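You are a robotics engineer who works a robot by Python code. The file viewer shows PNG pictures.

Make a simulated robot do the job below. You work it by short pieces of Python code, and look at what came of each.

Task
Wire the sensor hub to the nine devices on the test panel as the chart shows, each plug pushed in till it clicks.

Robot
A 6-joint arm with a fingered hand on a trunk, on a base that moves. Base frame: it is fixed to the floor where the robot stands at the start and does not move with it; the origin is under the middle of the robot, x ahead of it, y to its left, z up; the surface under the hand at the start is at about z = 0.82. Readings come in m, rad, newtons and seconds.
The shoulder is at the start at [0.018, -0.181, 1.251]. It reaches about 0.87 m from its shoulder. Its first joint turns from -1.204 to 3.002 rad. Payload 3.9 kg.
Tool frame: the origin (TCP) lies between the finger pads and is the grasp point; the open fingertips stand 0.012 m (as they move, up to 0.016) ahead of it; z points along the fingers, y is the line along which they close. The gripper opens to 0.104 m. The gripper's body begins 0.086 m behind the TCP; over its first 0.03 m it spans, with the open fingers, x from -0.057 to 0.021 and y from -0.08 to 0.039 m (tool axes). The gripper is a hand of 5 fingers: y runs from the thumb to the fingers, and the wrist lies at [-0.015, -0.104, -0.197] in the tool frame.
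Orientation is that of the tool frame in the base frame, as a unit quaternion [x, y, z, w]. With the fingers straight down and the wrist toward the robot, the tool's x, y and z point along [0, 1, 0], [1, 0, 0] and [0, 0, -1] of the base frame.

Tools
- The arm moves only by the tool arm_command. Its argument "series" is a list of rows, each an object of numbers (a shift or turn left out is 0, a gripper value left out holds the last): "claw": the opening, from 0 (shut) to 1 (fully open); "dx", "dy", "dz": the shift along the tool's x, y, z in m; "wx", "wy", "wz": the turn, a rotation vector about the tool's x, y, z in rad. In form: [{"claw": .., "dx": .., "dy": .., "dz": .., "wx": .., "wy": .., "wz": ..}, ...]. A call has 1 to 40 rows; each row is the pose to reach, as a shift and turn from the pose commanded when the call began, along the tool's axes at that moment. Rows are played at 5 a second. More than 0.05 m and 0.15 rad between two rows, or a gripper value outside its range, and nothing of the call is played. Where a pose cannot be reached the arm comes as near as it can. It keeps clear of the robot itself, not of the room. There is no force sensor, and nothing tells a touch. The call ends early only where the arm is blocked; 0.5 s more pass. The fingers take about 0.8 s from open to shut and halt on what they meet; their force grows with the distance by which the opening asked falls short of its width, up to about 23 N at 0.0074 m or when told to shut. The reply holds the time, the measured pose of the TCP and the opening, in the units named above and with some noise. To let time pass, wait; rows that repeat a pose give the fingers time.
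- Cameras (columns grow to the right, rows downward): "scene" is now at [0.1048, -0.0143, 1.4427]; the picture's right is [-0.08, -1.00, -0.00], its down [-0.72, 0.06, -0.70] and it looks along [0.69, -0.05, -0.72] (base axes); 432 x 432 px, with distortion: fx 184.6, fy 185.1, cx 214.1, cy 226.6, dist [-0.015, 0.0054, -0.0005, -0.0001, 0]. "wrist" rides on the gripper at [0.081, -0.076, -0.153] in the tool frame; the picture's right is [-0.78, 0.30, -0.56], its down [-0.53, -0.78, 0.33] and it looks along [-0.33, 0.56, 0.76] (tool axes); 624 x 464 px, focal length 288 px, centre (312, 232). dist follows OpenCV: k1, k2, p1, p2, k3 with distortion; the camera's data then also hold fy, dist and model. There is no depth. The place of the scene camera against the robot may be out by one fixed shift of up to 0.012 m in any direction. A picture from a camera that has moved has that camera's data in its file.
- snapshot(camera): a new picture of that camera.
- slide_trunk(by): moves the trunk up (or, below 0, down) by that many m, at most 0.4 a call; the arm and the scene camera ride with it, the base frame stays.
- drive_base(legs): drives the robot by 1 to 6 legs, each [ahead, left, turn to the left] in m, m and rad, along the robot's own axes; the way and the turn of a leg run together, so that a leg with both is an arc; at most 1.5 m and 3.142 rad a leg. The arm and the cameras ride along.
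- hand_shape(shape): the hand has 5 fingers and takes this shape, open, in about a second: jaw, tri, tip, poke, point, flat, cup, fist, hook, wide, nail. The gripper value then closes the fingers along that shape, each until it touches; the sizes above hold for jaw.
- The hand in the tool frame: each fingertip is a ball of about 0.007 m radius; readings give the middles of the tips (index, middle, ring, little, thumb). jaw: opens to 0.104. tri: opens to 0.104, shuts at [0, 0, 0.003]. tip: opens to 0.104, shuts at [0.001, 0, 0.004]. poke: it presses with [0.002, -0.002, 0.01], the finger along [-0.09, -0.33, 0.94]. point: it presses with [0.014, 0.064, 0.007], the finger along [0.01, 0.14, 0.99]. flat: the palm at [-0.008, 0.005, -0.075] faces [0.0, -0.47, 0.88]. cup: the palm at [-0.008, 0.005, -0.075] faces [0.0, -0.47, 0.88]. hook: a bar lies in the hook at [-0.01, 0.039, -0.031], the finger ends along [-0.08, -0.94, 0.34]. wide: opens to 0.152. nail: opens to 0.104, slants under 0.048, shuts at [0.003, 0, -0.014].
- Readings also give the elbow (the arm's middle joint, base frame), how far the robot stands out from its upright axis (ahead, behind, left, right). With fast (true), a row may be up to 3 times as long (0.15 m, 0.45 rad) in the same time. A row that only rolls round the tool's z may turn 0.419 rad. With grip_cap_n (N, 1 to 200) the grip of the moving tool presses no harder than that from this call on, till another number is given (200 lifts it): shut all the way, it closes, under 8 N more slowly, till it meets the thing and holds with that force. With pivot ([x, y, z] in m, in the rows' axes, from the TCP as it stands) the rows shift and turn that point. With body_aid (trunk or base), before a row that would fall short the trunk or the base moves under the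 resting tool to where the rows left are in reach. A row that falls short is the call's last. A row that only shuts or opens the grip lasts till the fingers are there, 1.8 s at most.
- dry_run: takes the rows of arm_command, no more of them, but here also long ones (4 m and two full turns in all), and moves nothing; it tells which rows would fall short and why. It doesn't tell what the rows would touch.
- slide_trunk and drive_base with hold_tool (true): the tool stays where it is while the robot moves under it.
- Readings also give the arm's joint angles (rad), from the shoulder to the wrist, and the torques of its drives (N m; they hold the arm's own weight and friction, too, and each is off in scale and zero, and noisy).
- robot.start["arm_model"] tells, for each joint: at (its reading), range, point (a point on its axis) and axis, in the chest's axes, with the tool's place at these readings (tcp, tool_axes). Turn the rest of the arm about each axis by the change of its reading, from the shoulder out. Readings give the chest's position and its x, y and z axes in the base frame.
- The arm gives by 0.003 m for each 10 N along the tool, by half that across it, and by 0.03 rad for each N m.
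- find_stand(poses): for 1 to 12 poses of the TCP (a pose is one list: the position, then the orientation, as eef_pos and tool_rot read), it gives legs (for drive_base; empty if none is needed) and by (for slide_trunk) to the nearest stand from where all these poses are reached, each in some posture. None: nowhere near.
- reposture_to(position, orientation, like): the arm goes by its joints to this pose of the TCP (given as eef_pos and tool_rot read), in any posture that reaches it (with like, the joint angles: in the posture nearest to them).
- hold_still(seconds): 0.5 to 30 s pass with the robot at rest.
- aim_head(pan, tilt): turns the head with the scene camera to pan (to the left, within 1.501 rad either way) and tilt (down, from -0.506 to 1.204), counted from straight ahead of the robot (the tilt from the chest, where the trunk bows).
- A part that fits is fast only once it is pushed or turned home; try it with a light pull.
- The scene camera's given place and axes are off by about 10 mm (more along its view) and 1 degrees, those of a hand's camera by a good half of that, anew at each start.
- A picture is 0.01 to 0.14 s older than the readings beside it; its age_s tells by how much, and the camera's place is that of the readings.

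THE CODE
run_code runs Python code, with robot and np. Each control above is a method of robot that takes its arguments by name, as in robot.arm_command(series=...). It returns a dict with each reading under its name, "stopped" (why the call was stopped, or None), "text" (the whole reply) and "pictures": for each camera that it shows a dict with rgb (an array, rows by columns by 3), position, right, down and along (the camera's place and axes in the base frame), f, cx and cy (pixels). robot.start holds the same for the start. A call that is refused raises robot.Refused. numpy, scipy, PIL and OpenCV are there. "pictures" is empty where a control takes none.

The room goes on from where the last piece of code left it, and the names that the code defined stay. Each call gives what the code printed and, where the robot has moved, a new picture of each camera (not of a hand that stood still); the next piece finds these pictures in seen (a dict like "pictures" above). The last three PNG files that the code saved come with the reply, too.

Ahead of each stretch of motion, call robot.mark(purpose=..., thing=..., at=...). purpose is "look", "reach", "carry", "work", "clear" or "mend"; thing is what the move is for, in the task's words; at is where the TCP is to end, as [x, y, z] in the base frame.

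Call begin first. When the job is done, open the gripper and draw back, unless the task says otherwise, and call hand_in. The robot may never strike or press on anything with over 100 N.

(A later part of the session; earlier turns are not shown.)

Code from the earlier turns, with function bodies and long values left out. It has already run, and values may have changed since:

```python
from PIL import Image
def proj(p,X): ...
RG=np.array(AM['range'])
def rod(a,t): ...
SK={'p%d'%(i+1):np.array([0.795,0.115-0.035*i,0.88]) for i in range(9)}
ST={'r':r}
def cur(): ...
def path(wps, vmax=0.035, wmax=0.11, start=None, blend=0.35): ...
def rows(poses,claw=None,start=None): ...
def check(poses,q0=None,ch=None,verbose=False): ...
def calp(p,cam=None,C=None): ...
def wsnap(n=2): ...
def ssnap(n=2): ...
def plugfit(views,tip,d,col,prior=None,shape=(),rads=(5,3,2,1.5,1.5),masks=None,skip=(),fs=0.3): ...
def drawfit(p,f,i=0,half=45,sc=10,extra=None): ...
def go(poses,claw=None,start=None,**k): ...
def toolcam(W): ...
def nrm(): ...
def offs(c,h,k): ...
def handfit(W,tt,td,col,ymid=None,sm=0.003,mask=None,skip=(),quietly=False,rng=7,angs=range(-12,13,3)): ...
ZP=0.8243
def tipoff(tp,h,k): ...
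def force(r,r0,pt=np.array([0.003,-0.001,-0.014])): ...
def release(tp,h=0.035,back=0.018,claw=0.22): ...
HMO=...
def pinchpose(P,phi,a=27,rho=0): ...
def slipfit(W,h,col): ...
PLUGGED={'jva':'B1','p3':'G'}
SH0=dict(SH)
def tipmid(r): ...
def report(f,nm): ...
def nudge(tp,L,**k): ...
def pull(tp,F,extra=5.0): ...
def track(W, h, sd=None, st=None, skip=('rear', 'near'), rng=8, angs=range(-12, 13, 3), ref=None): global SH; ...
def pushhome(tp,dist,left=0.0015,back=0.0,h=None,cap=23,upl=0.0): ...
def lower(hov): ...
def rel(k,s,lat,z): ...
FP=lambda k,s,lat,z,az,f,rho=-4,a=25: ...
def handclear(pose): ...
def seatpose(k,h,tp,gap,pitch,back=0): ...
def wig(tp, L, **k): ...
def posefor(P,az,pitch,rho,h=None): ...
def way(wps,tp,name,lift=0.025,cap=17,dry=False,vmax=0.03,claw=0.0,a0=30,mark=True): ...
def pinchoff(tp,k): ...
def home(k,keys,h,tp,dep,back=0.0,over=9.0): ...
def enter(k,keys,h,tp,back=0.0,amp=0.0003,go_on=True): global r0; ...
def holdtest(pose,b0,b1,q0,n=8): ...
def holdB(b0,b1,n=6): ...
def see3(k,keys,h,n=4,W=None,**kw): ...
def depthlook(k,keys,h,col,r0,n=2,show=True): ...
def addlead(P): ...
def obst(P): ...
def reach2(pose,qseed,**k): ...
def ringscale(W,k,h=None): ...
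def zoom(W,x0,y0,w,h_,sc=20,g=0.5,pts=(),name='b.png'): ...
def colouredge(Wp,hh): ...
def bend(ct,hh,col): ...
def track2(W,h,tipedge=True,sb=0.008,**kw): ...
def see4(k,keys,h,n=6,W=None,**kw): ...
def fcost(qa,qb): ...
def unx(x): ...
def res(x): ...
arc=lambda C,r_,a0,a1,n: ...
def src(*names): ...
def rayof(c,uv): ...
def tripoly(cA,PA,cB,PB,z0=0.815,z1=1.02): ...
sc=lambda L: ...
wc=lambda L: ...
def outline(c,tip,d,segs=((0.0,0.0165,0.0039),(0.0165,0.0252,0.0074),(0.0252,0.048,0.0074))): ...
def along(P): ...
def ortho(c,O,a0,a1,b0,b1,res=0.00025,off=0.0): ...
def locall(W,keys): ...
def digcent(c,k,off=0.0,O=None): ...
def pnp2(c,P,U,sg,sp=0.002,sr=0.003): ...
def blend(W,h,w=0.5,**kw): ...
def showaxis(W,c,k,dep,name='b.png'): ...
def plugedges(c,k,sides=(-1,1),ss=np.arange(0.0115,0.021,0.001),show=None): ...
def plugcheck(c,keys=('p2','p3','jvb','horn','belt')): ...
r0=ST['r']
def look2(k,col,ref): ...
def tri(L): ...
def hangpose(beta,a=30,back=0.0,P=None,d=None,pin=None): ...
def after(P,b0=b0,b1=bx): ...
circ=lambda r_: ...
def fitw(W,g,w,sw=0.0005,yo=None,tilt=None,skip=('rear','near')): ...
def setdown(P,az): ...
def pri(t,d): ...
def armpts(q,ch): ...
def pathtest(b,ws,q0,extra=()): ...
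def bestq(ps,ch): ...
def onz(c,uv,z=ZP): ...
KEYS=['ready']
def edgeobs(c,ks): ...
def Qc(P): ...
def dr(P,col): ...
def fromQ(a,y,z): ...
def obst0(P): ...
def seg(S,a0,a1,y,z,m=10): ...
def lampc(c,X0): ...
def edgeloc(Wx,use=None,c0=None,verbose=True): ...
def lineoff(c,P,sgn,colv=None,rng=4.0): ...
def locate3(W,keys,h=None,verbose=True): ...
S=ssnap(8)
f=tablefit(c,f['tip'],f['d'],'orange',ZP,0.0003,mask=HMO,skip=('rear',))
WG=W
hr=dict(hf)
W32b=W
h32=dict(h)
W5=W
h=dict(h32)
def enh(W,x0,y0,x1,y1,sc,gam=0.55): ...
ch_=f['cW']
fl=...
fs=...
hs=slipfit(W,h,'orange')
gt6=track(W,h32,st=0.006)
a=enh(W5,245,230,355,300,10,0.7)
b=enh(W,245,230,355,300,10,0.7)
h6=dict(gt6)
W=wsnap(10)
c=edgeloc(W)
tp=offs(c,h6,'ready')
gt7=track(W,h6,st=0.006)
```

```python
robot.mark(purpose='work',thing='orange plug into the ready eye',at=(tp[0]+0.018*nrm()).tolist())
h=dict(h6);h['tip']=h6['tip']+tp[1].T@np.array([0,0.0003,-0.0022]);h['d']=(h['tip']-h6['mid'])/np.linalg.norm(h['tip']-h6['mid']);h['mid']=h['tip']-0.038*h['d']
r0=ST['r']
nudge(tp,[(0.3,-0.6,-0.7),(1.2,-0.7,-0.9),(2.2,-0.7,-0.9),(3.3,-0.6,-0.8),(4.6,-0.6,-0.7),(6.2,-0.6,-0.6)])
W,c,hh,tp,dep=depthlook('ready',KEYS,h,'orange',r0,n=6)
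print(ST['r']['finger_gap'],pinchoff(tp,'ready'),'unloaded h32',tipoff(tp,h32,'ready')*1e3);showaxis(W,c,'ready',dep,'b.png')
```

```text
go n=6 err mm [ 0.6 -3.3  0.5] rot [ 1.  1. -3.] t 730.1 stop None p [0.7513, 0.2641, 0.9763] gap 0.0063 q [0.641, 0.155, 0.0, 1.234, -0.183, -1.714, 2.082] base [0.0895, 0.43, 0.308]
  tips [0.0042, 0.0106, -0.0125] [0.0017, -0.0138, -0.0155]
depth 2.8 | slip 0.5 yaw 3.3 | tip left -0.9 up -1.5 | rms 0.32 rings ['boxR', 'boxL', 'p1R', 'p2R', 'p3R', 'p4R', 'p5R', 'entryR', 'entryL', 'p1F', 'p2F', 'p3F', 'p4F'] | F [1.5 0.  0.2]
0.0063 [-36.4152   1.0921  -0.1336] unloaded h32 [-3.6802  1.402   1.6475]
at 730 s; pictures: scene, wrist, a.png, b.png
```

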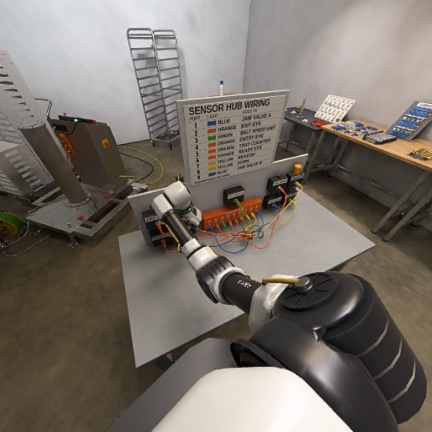

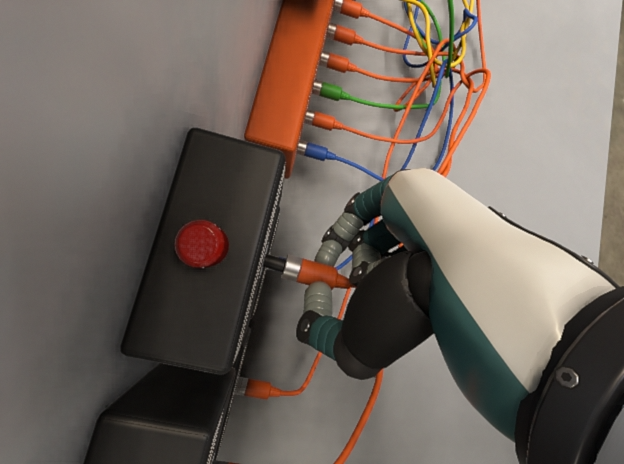

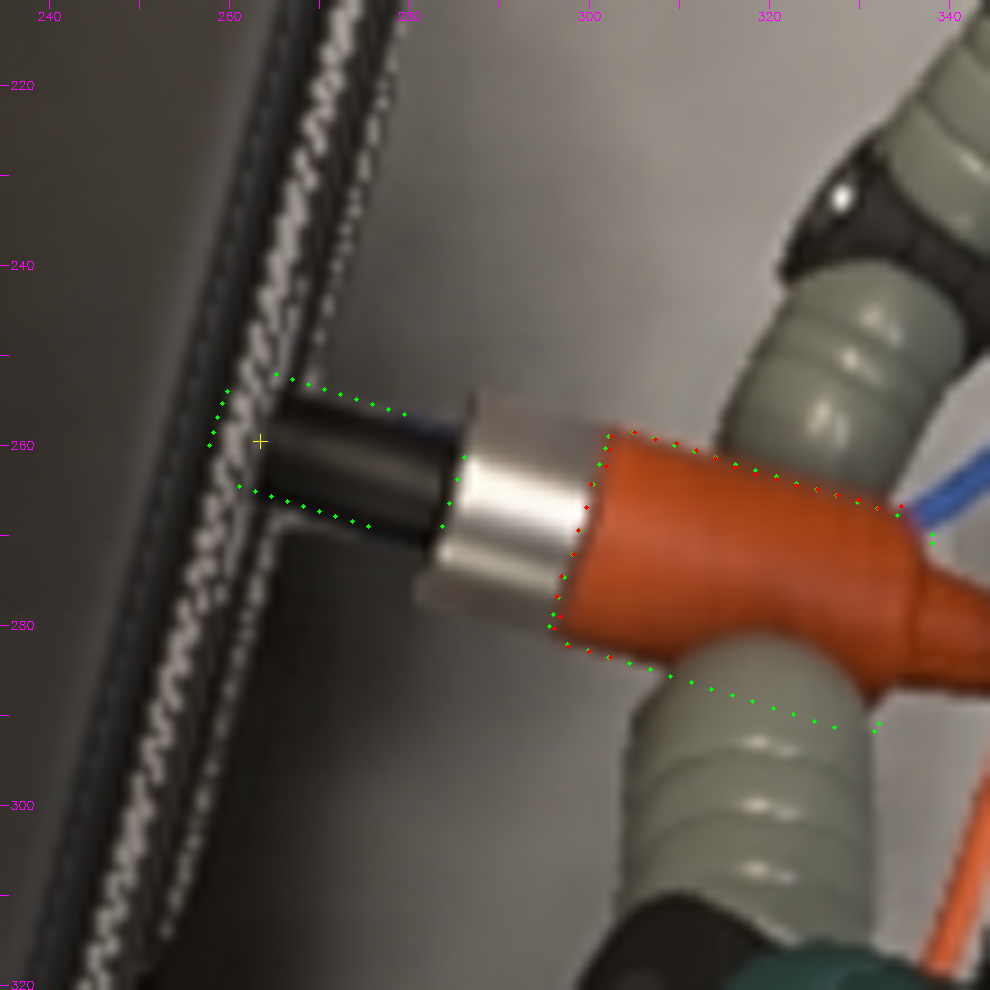

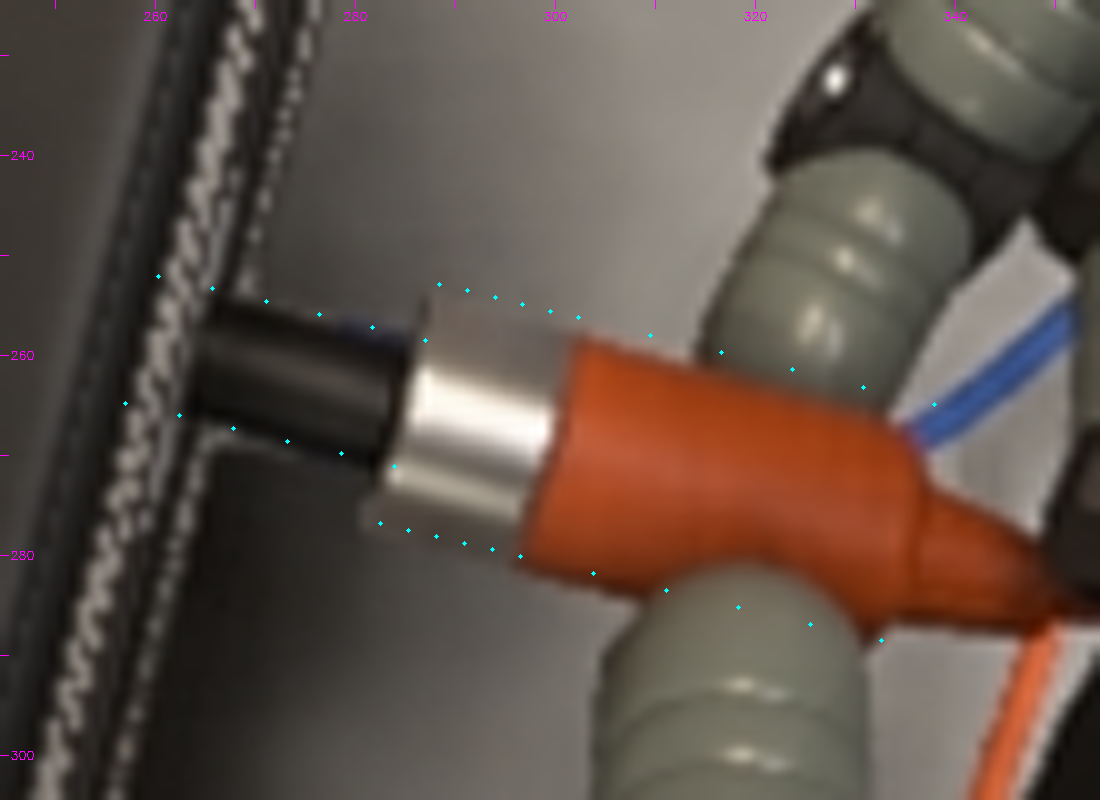

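```python
h=dict(hh);h['col']='orange';h['rms']=0.3
print(check([(tp[0]+0.016*nrm(),tp[1])]))
wig(tp,[(1,-0.7,0,0.3,0),(2.3,-1.2,0,0.6,0),(4.5,-1.2,0.1,1,0),(7,-1.1,0.2,1,0),(9,-1.0,0.3,1,0),(9,-1.0,0.3,1,0)],claw=0.0,grip_cap_n=23)
h['d']=rod(np.array([0,1.,0]),np.radians(-1))@h['d'];h['tip']=h['mid']+0.038*h['d']
W,c,hh,tp,dep=look2('ready','orange',h);print(ST['r']['finger_gap'],'bend',np.degrees(bend(toolcam(W),hh,'orange')[:2]).round(1))
```

```text
{'ok': True, 'marg': np.float64(0.35), 'step': np.float64(0.11), 'arm': np.float64(0.083), 'hand': np.float64(0.01), 'q': array([ 0.7 ,  0.17,  0.  ,  1.12, -0.17, -1.66,  2.08])}
go n=6 err mm [ 1.2 -2.8 -0.8] rot [-4.  1. -3.] t 731.6 stop None p [0.759, 0.2633, 0.9772] gap 0.0068 q [0.661, 0.157, 0.0, 1.19, -0.185, -1.681, 2.093] base [0.0894, 0.43, 0.308]
  tips [0.0024, 0.0101, -0.0127] [0.0008, -0.0128, -0.0164]
depth 9.7 | tip left -1.2 up -0.9 | rms 0.28 rings ['boxR', 'p1R', 'p2R', 'p3R', 'p4R', 'p5R', 'entryR', 'entryL', 'p1F', 'p2F', 'p3F', 'p4F'] | F [ 6.2 -0.1  0.8]
pinch fwd,left,up [-29.7   0.2   0.1] yaw -2.8
0.0068 bend [-4.6 -0.5]
at 732 s; pictures: scene, wrist, a.png
```

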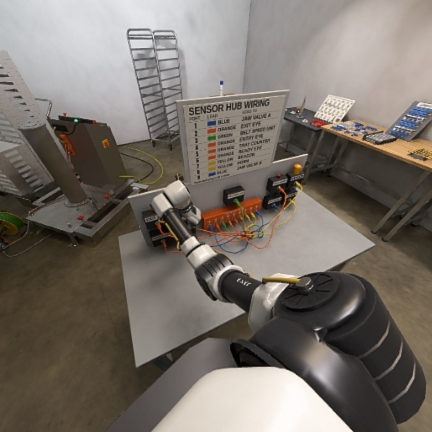

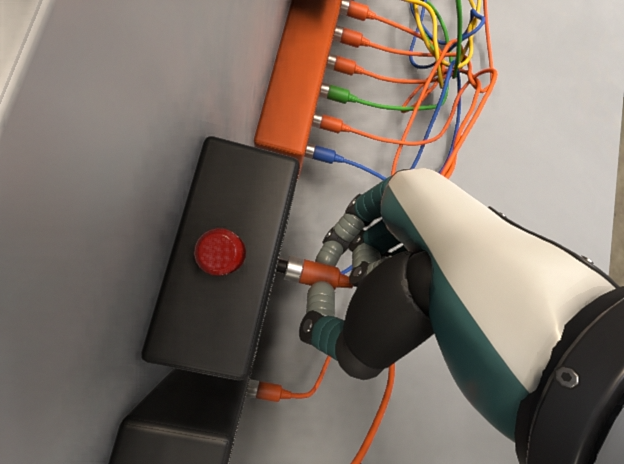

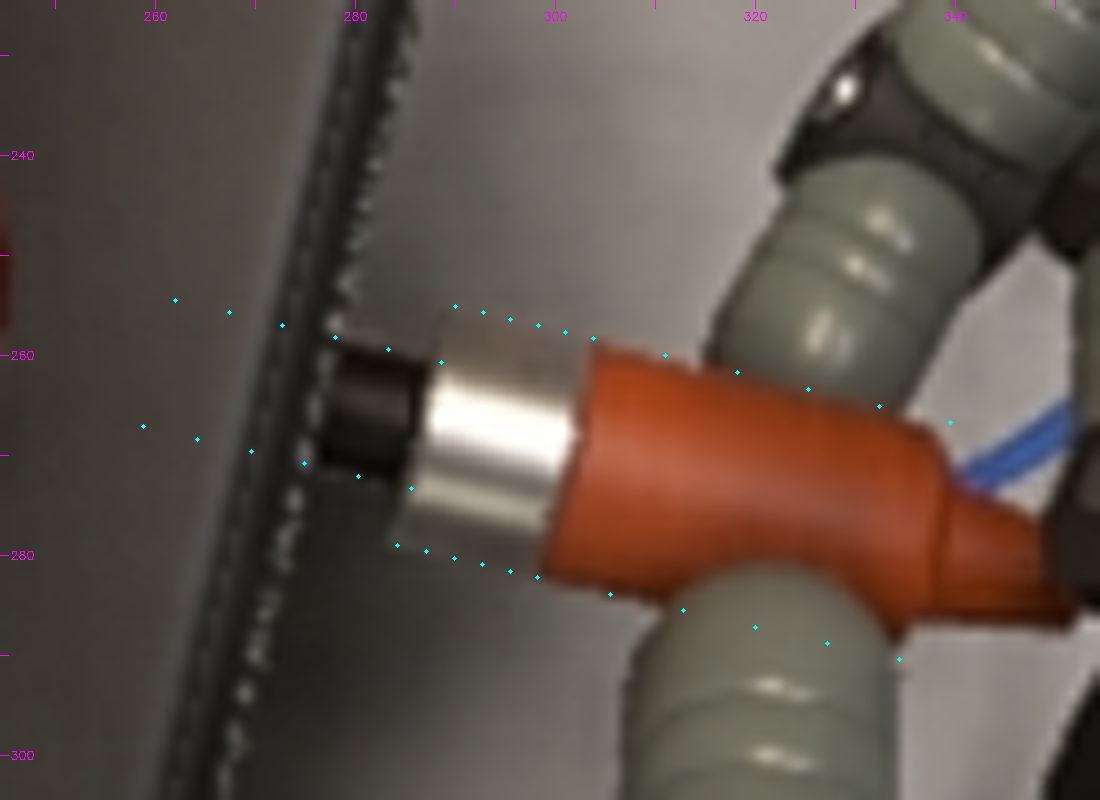

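```python
wig(tp,[(2.5,0,0.3,0,0),(5.2,0.1,0.5,0,0),(8,0.2,0.7,0,0),(10.3,0.3,0.8,0,0),(12,0.3,0.8,0,0),(12,0.3,0.8,0,0)],claw=0.0)
W,c,hh,tp,dep=look2('ready','orange',h);print(ST['r']['finger_gap'],'bend',np.degrees(bend(toolcam(W),hh,'orange')[:2]).round(1),handclear(tp))
```

```text
go n=6 err mm [ 4.9 -2.8  0.4] rot [ 2.  2. -3.] t 732.9 stop None p [0.7665, 0.2639, 0.9768] gap 0.0068 q [0.693, 0.159, 0.0, 1.131, -0.185, -1.656, 2.093] base [0.0894, 0.43, 0.308]
  tips [0.0024, 0.0101, -0.0127] [-0.0004, -0.0125, -0.0167]
depth 15.6 | tip left -0.3 up -0.1 | rms 0.25 rings ['boxR', 'p1R', 'p2R', 'p3R', 'p4R', 'p5R', 'entryR', 'entryL', 'p1F', 'p2F', 'p3F', 'p4F'] | F [14.5 -1.   1.4]
pinch fwd,left,up [-23.3  -0.5  -0. ] yaw -0.1
0.0068 bend [-4.8 -2.3] [0.012 0.074 0.031 0.027 0.06  0.026 0.02  0.023]
at 733 s; pictures: scene, wrist, a.png
```

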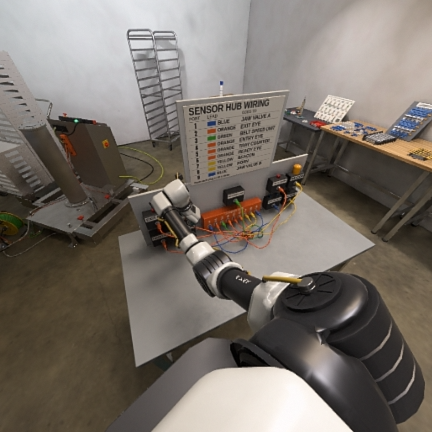

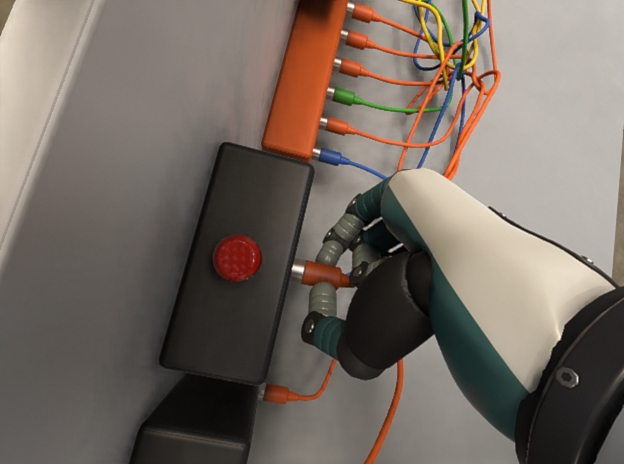

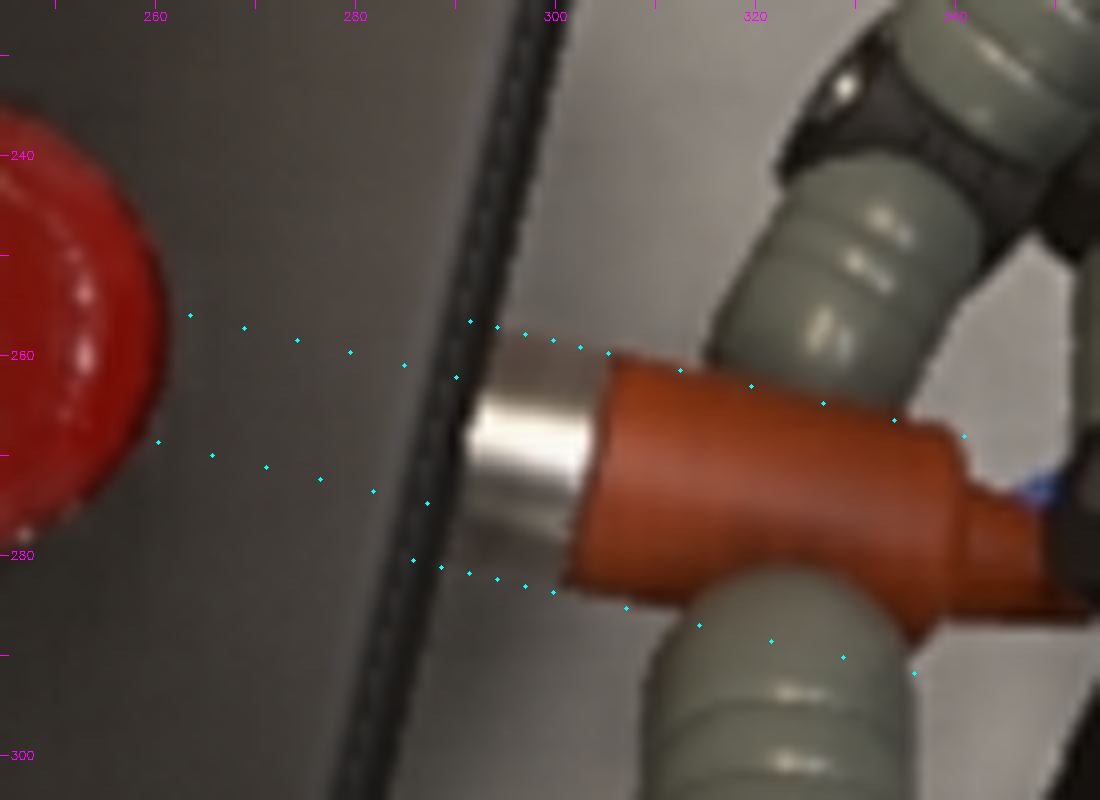

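```python
wig(tp,[(1.1,0.3,0,0,0),(2.2,0.5,0,0,0),(2.2,0.5,0,0,0)],claw=0.0)
W,c,hh,tp,dep=look2('ready','orange',h);print(ST['r']['finger_gap'])
```

```text
go n=3 err mm [ 1.6 -3.5 -0.5] rot [ 2. -2. -2.] t 733.6 stop None p [0.767, 0.2641, 0.9769] gap 0.0068 q [0.698, 0.157, 0.0, 1.121, -0.187, -1.655, 2.094] base [0.0894, 0.43, 0.308]
  tips [0.0024, 0.0101, -0.0127] [-0.0013, -0.012, -0.016]
depth 15.8 | tip left -0.3 up -0.1 | rms 0.26 rings ['boxR', 'p1R', 'p2R', 'p3R', 'p4R', 'p5R', 'entryR', 'entryL', 'p1F', 'p2F', 'p3F', 'p4F'] | F [18.   0.1  2.2]
pinch fwd,left,up [-23.   -0.4  -0.6] yaw 0.1
0.0068
at 734 s; pictures: scene, wrist, a.png
```

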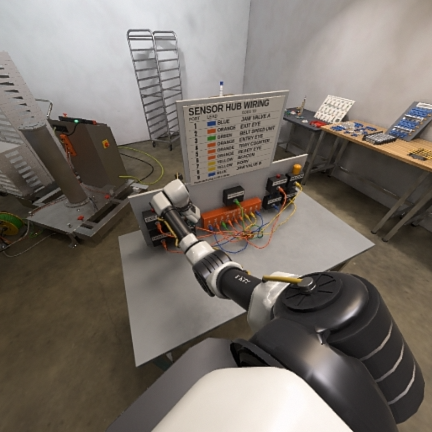

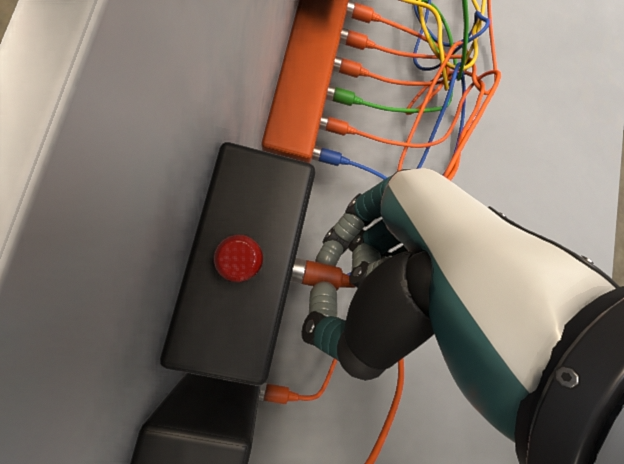

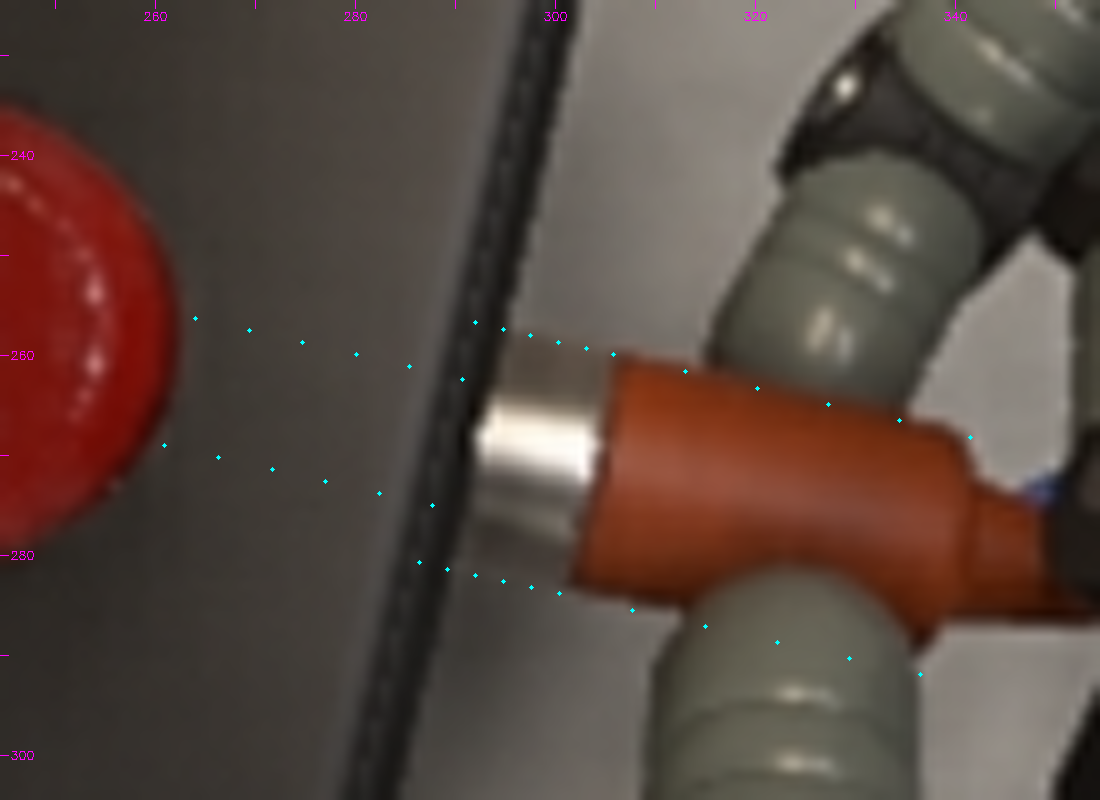

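```python
robot.mark(purpose='work',thing='light pull on the orange plug in the ready eye',at=(tp[0]-0.006*nrm()).tolist())
pull(tp,force(ST['r'],r0)[0])
W,c,hh,tp,dep=look2('ready','orange',h);print(ST['r']['finger_gap'],ST['r']['fingertips'][0],ST['r']['fingertips'][4])
```

```text
go n=3 err mm [-10.8  -4.5  -1.1] rot [-4. -1.  5.] t 734.7 stop None p [0.7646, 0.2643, 0.9761] gap 0.0062 q [0.668, 0.157, 0.0, 1.182, -0.187, -1.674, 2.093] base [0.0898, 0.43, 0.308]
depth 15.8 | tip left -1.2 up -0.8 | rms 0.26 rings ['boxR', 'p1R', 'p2R', 'p3R', 'p4R', 'p5R', 'entryR', 'entryL', 'p1F', 'p2F', 'p3F', 'p4F'] | F [-4.1  1.1  1.9]
pinch fwd,left,up [-24.1   0.5  -0.5] yaw -2.4
0.0062 [0.0024, 0.0101, -0.0127] [0.0007, -0.0133, -0.015]
at 735 s; pictures: scene, wrist, a.png
```

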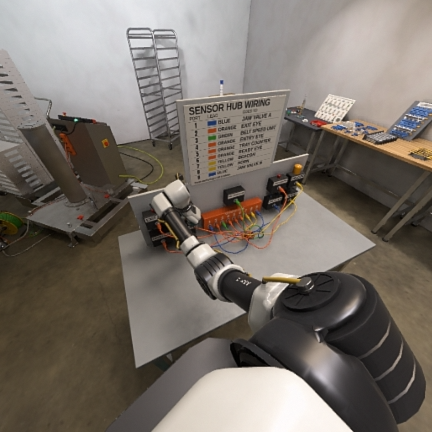

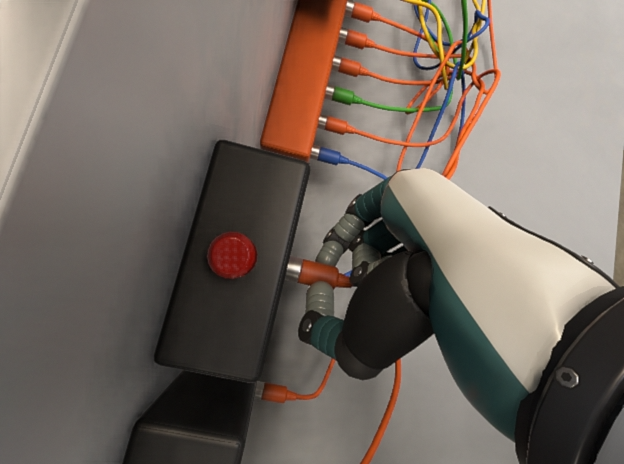

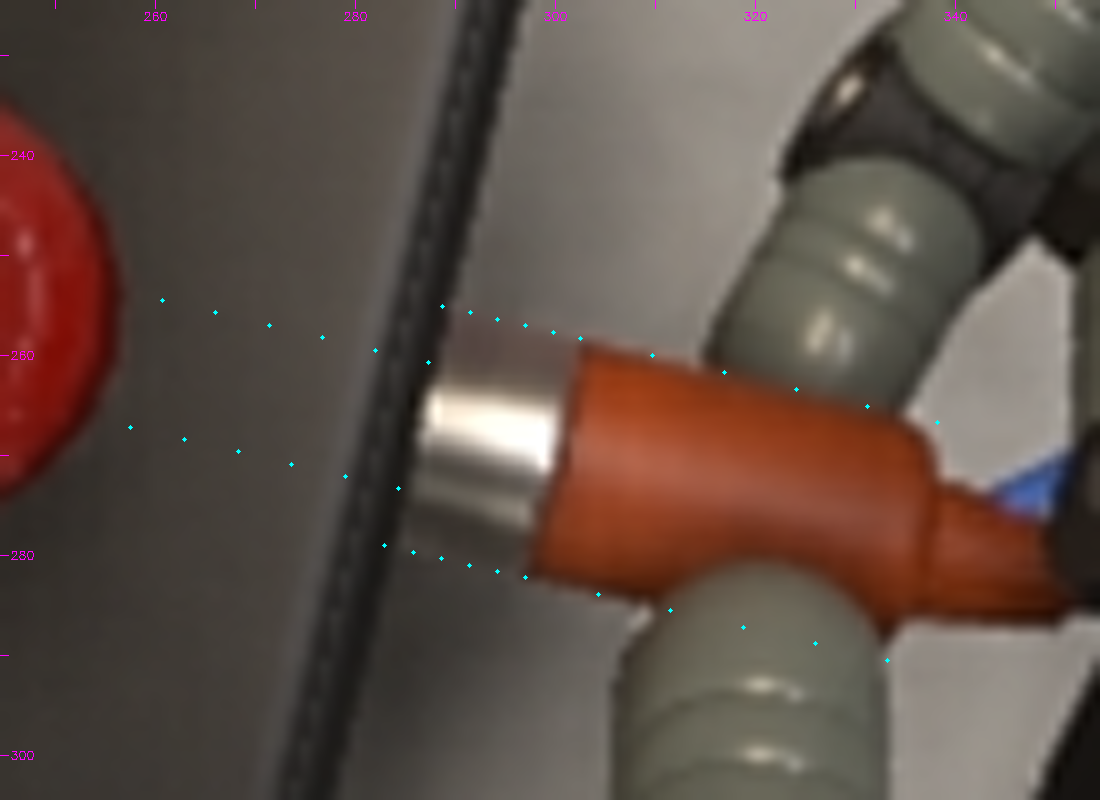

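```python
r=release(tp,h=0.04,back=0.035);PLUGGED['ready']='OC'
W=wsnap(6)
Image.fromarray(np.clip(W['rgb'],0,255).astype(np.uint8)).resize((1248,928),Image.BICUBIC).save('w.png')
u=proj(calp(W),SK['ready']);Image.fromarray(enh(W,int(u[0])-30,int(u[1])-35,int(u[0])+80,int(u[1])+35,10,0.7)).save('a.png');print(r['fingertips'],force(r,r0)[0])
```

```text
go n=5 err mm [ 1.8 -3.3 -0.7] rot [ 4. -0. -4.] t 736.3 stop None p [0.7304, 0.2455, 1.0128] gap 0.0238 q [0.585, 0.204, 0.0, 1.44, -0.143, -1.852, 2.066] base [0.0895, 0.43, 0.308]
[[0.0025, 0.0189, -0.0143], [-0.0093, -0.004, -0.0464], [-0.0252, -0.0069, -0.055], [-0.0369, -0.0084, -0.0619], [0.0017, -0.0194, -0.0147]] [ 0.  -1.  -0.3]
at 736 s; pictures: scene, wrist, w.png, a.png
```

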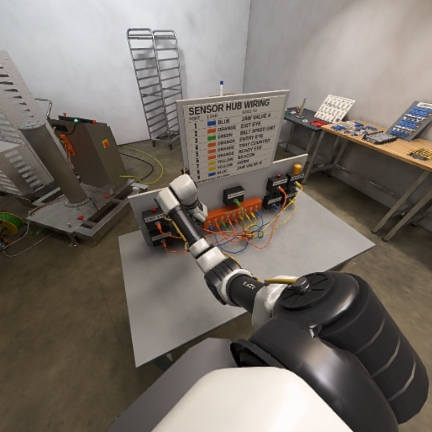

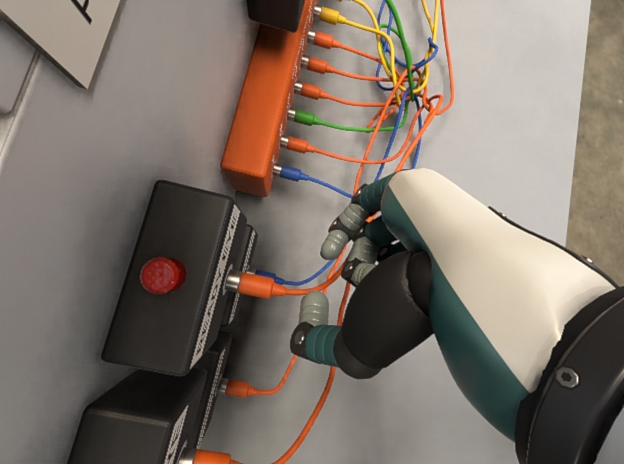

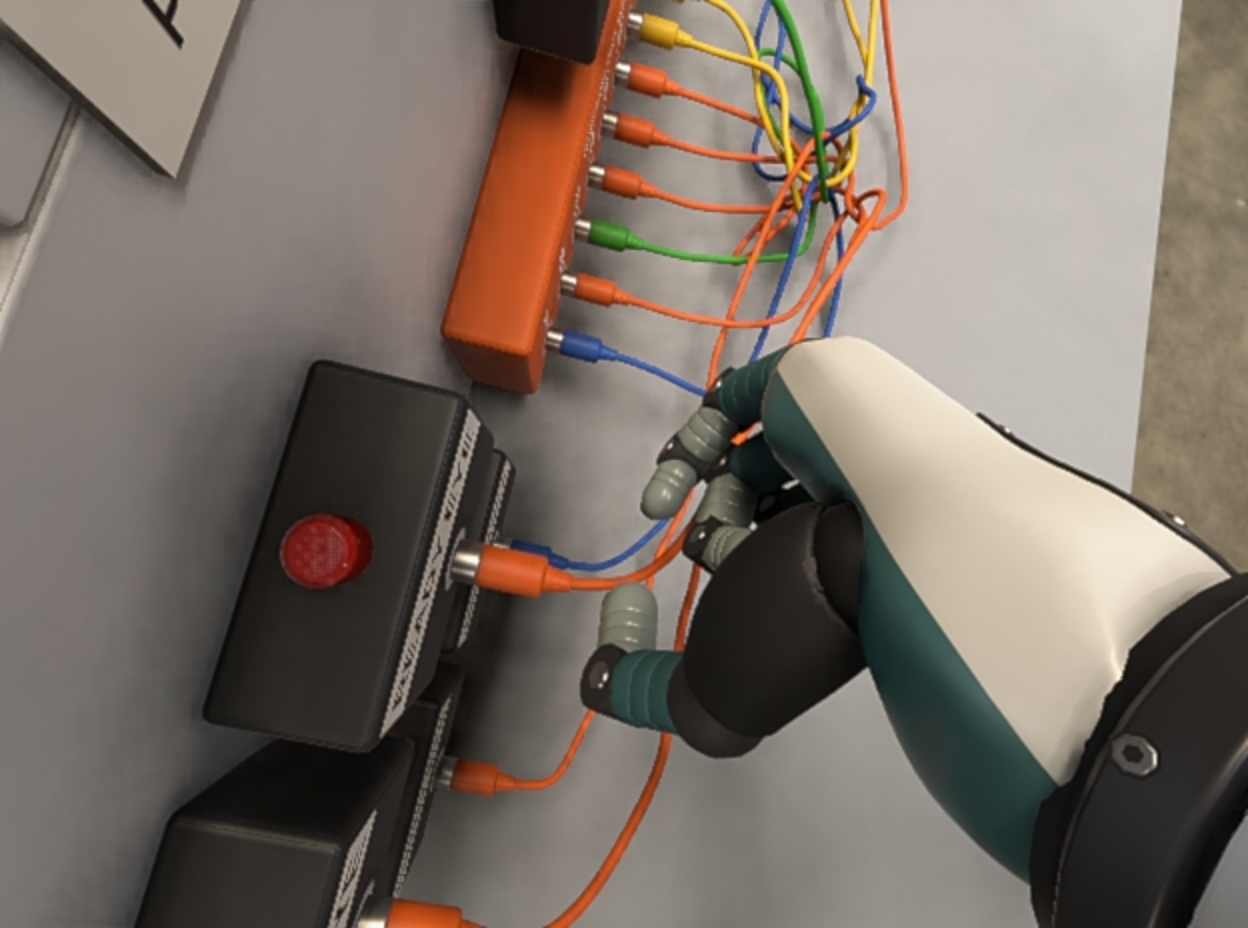

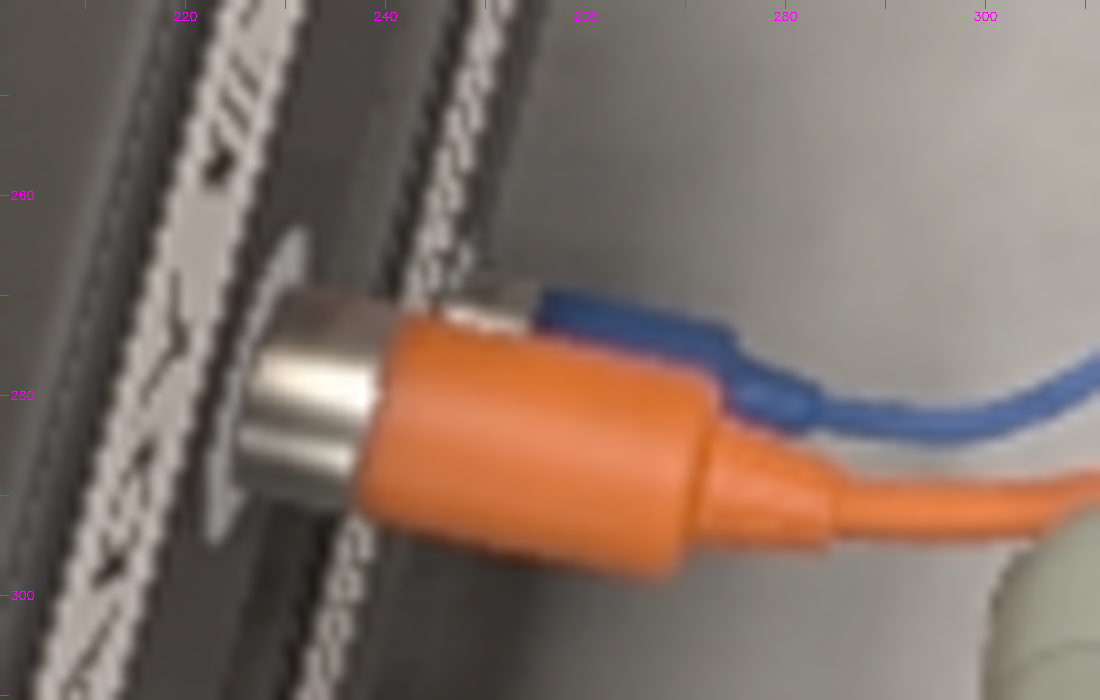

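```python
tp=cur();p0,R0=tp
end=pinchpose((0.61,0.16,1.09),5,22,0)
PP=path([(p0+[-0.02,-0.008,0.025],R0),end],vmax=0.035,wmax=0.12,start=tp);ck=check(PP);print(len(PP),ck)
dr_=robot.dry_run(series=rows(PP,None,tp))['text'];print(dr_)
assert ck['ok'] and ck['marg']>0.1 and ck['hand']>0.015 and 'every row' in dr_
robot.mark(purpose='clear',thing='hand, back from the wired panel',at=end[0].tolist())
r=go(PP,claw=np.interp(np.arange(len(PP)),[0,1,len(PP)-1],[0.22,0.22,1.0]),start=tp)
W=wsnap(12);WF=W
Image.fromarray(np.clip(W['rgb'],0,255).astype(np.uint8)).resize((1248,928),Image.BICUBIC).save('w.png')
S=ssnap(16)
Image.fromarray(np.clip(S['rgb'],0,255).astype(np.uint8)).crop((125,85,325,275)).resize((1200,1140),Image.BICUBIC).save('s.png')
```

```text
7 {'ok': False, 'marg': np.float64(0.0), 'step': np.float64(0.12), 'arm': np.float64(0.124), 'hand': np.float64(0.055), 'q': array([ 0.26,  0.33,  0.  ,  2.  , -0.42, -2.  ,  1.64])}
every row is in reach
fingertips at the last pose, as now bent (base frame): [[0.611, 0.139, 1.094], [0.585, 0.16, 1.12], [0.567, 0.161, 1.121], [0.554, 0.161, 1.123], [0.606, 0.178, 1.094]]
Traceback (most recent call last):
  File "code420", line 5, in <module>
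    assert ck['ok'] and ck['marg']>0.1 and ck['hand']>0.015 and 'every row' in dr_
           ^^^^^^^^^^^^^^^^^^^^^^^^^^^^^^^^^^^^^^^^^^^^^^^^^^^^^^^^^^^^^^^^^^^^^^^
AssertionError
at 736 s; pictures: scene, wrist
```

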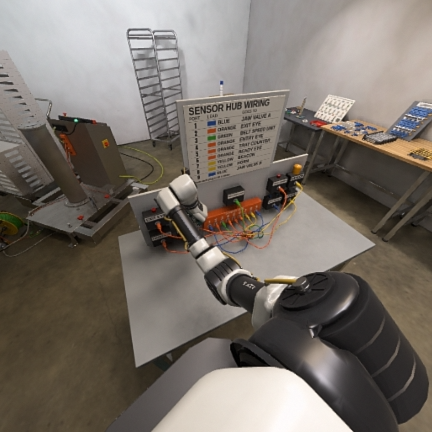

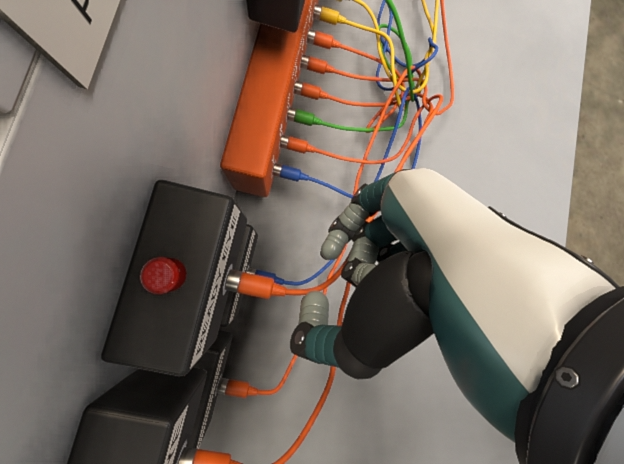

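```python
end=pinchpose((0.60,0.16,1.075),12,33,0)
PP=path([(p0+[-0.025,-0.008,0.02],R0),end],vmax=0.035,wmax=0.12,start=tp);ck=check(PP);print(len(PP),ck)
assert ck['ok'] and ck['marg']>0.08 and ck['hand']>0.015
robot.mark(purpose='clear',thing='hand, back from the wired panel',at=end[0].tolist())
r=go(PP,claw=np.interp(np.arange(len(PP)),[0,1,len(PP)-1],[0.22,0.22,1.0]),start=tp)
W=wsnap(12);WF=W
Image.fromarray(np.clip(W['rgb'],0,255).astype(np.uint8)).resize((1248,928),Image.BICUBIC).save('w.png')
S=ssnap(16)
Image.fromarray(np.clip(S['rgb'],0,255).astype(np.uint8)).crop((125,85,325,275)).resize((1200,1140),Image.BICUBIC).save('s.png')
```

```text
8 {'ok': True, 'marg': np.float64(0.06), 'step': np.float64(0.13), 'arm': np.float64(0.126), 'hand': np.float64(0.057), 'q': array([ 0.01,  0.42,  0.  ,  2.16, -0.32, -1.75,  1.83])}
Traceback (most recent call last):
  File "code421", line 3, in <module>
    assert ck['ok'] and ck['marg']>0.08 and ck['hand']>0.015
           ^^^^^^^^^^^^^^^^^^^^^^^^^^^^^^^^^^^^^^^^^^^^^^^^^
AssertionError
at 736 s; pictures: none, as the robot has not moved
```

```python
print(RG)
for P in[(0.64,0.16,1.07),(0.63,0.10,1.07),(0.62,0.05,1.07),(0.64,0.05,1.09)]:
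    for az in(0,15,30):
        for a in(26,33):
            end=pinchpose(P,az,a,0);PP=path([(p0+[-0.025,-0.008,0.02],R0),end],vmax=0.035,wmax=0.12,start=tp);ck=check(PP)
            cpos=end[0]+end[1]@np.array([0.081,-0.076,-0.153])
            print(P,az,a,ck['ok'],ck['marg'],ck['arm'],ck['hand'],ck['q'],cpos.round(2))
```

```text
[[-1.1519  2.9671]
 [-0.4014  2.5656]
 [ 0.      0.    ]
 [ 0.0349  2.5133]
 [-2.8623  2.8623]
 [-2.0071  2.0071]
 [-3.002   3.002 ]]
(0.64, 0.16, 1.07) 0 26 True 0.06 0.126 0.057 [ 0.29  0.28  0.    1.85 -0.49 -1.88  1.77] [0.65 0.23 1.23]
(0.64, 0.16, 1.07) 0 33 True 0.07 0.127 0.057 [ 0.22  0.28  0.    1.9  -0.51 -1.78  1.86] [0.63 0.23 1.23]
(0.64, 0.16, 1.07) 15 26 True 0.07 0.127 0.057 [ 0.18  0.4   0.    1.98 -0.28 -1.78  1.67] [0.63 0.23 1.23]
(0.64, 0.16, 1.07) 15 33 True 0.07 0.127 0.057 [ 0.09  0.43  0.    2.03 -0.27 -1.66  1.79] [0.61 0.23 1.23]
(0.64, 0.16, 1.07) 30 26 True 0.07 0.126 0.057 [ 0.05  0.6   0.    2.08 -0.   -1.63  1.64] [0.61 0.23 1.23]
(0.64, 0.16, 1.07) 30 33 True 0.08 0.126 0.057 [-0.06  0.68  0.    2.12  0.01 -1.48  1.81] [0.59 0.22 1.23]
(0.63, 0.1, 1.07) 0 26 True 0.05 0.126 0.056 [ 0.16  0.54  0.    1.93 -0.21 -1.89  1.91] [0.64 0.17 1.23]
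(0.63, 0.1, 1.07) 0 33 True 0.07 0.128 0.058 [ 0.07  0.56  0.    1.98 -0.24 -1.78  2.03] [0.62 0.17 1.23]
(0.63, 0.1, 1.07) 15 26 True 0.07 0.127 0.057 [-0.01  0.76  0.    2.05  0.04 -1.71  1.92] [0.62 0.17 1.23]
(0.63, 0.1, 1.07) 15 33 True 0.07 0.127 0.057 [-0.13  0.83  0.    2.09  0.03 -1.58  2.1 ] [0.6  0.17 1.23]
(0.63, 0.1, 1.07) 30 26 False 0.07 0.126 0.057 [-0.39  1.29  0.    2.13  0.35 -1.3   2.25] [0.6  0.17 1.23]
(0.63, 0.1, 1.07) 30 33 False 0.07 0.126 0.057 [-0.5   1.36  0.    2.14  0.27 -1.15  2.44] [0.58 0.16 1.23]
(0.62, 0.05, 1.07) 0 26 True 0.05 0.127 0.057 [-0.02  0.84  0.    1.99  0.08 -1.82  2.15] [0.63 0.12 1.23]
(0.62, 0.05, 1.07) 0 33 True 0.06 0.127 0.057 [-0.14  0.9   0.    2.03  0.05 -1.71  2.31] [0.61 0.12 1.23]
(0.62, 0.05, 1.07) 15 26 False 0.06 0.127 0.057 [-0.3   1.17  0.    2.08  0.33 -1.52  2.29] [0.61 0.12 1.23]
(0.62, 0.05, 1.07) 15 33 False 0.07 0.127 0.057 [-0.52  1.41  0.    2.13  0.33 -1.31  2.64] [0.59 0.12 1.23]
(0.62, 0.05, 1.07) 30 26 False 0.07 0.126 0.057 [-0.49  1.44  0.    2.14  0.52 -1.15  2.29] [0.59 0.12 1.23]
(0.62, 0.05, 1.07) 30 33 False 0.07 0.126 0.057 [-0.29  1.04  0.    2.16  0.43 -1.26  1.98] [0.57 0.11 1.23]
(0.64, 0.05, 1.09) 0 26 True 0.05 0.127 0.057 [ 0.1   0.8   0.    1.93  0.05 -1.85  2.04] [0.65 0.12 1.25]
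(0.64, 0.05, 1.09) 0 33 True 0.06 0.127 0.057 [-0.01  0.85  0.    1.98  0.04 -1.74  2.2 ] [0.63 0.12 1.25]
(0.64, 0.05, 1.09) 15 26 False 0.06 0.126 0.057 [-0.3   1.32  0.    2.05  0.43 -1.46  2.36] [0.63 0.12 1.25]
(0.64, 0.05, 1.09) 15 33 False 0.07 0.126 0.057 [-0.21  1.08  0.    2.05  0.24 -1.49  2.25] [0.61 0.12 1.25]
(0.64, 0.05, 1.09) 30 26 False 0.07 0.126 0.057 [-0.19  1.13  0.    2.07  0.48 -1.39  1.96] [0.61 0.12 1.25]
(0.64, 0.05, 1.09) 30 33 False 0.07 0.126 0.057 [-0.65  1.64  0.    2.08  0.41 -0.94  2.61] [0.59 0.11 1.25]
at 736 s; pictures: none, as the robot has not moved
```

```python
end=pinchpose((0.63,0.15,1.075),8,32,0)
PP=path([end],vmax=0.03,wmax=0.12,start=tp);ck=check(PP);print(len(PP),ck)
assert ck['ok'] and ck['marg']>0.08 and ck['hand']>0.015
robot.mark(purpose='clear',thing='hand, back from the wired panel',at=end[0].tolist())
r=go(PP,claw=np.interp(np.arange(len(PP)),[0,2,len(PP)-1],[0.22,0.22,1.0]),start=tp)
W=wsnap(12);WF=W
Image.fromarray(np.clip(W['rgb'],0,255).astype(np.uint8)).resize((1248,928),Image.BICUBIC).save('w.png')
S=ssnap(16)
Image.fromarray(np.clip(S['rgb'],0,255).astype(np.uint8)).crop((125,85,325,275)).resize((1200,1140),Image.BICUBIC).save('s.png')
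```

```text
7 {'ok': True, 'marg': np.float64(0.16), 'step': np.float64(0.12), 'arm': np.float64(0.128), 'hand': np.float64(0.057), 'q': array([ 0.13,  0.41,  0.  ,  2.02, -0.34, -1.76,  1.82])}
go n=7 err mm [ 1.1  1.6 -0.1] rot [-6. -2.  0.] t 738.1 stop None p [0.6332, 0.147, 1.0656] gap 0.091 q [0.133, 0.394, 0.0, 2.03, -0.353, -1.773, 1.813] base [0.0895, 0.43, 0.308]
at 741 s; pictures: scene, wrist, w.png, s.png
```

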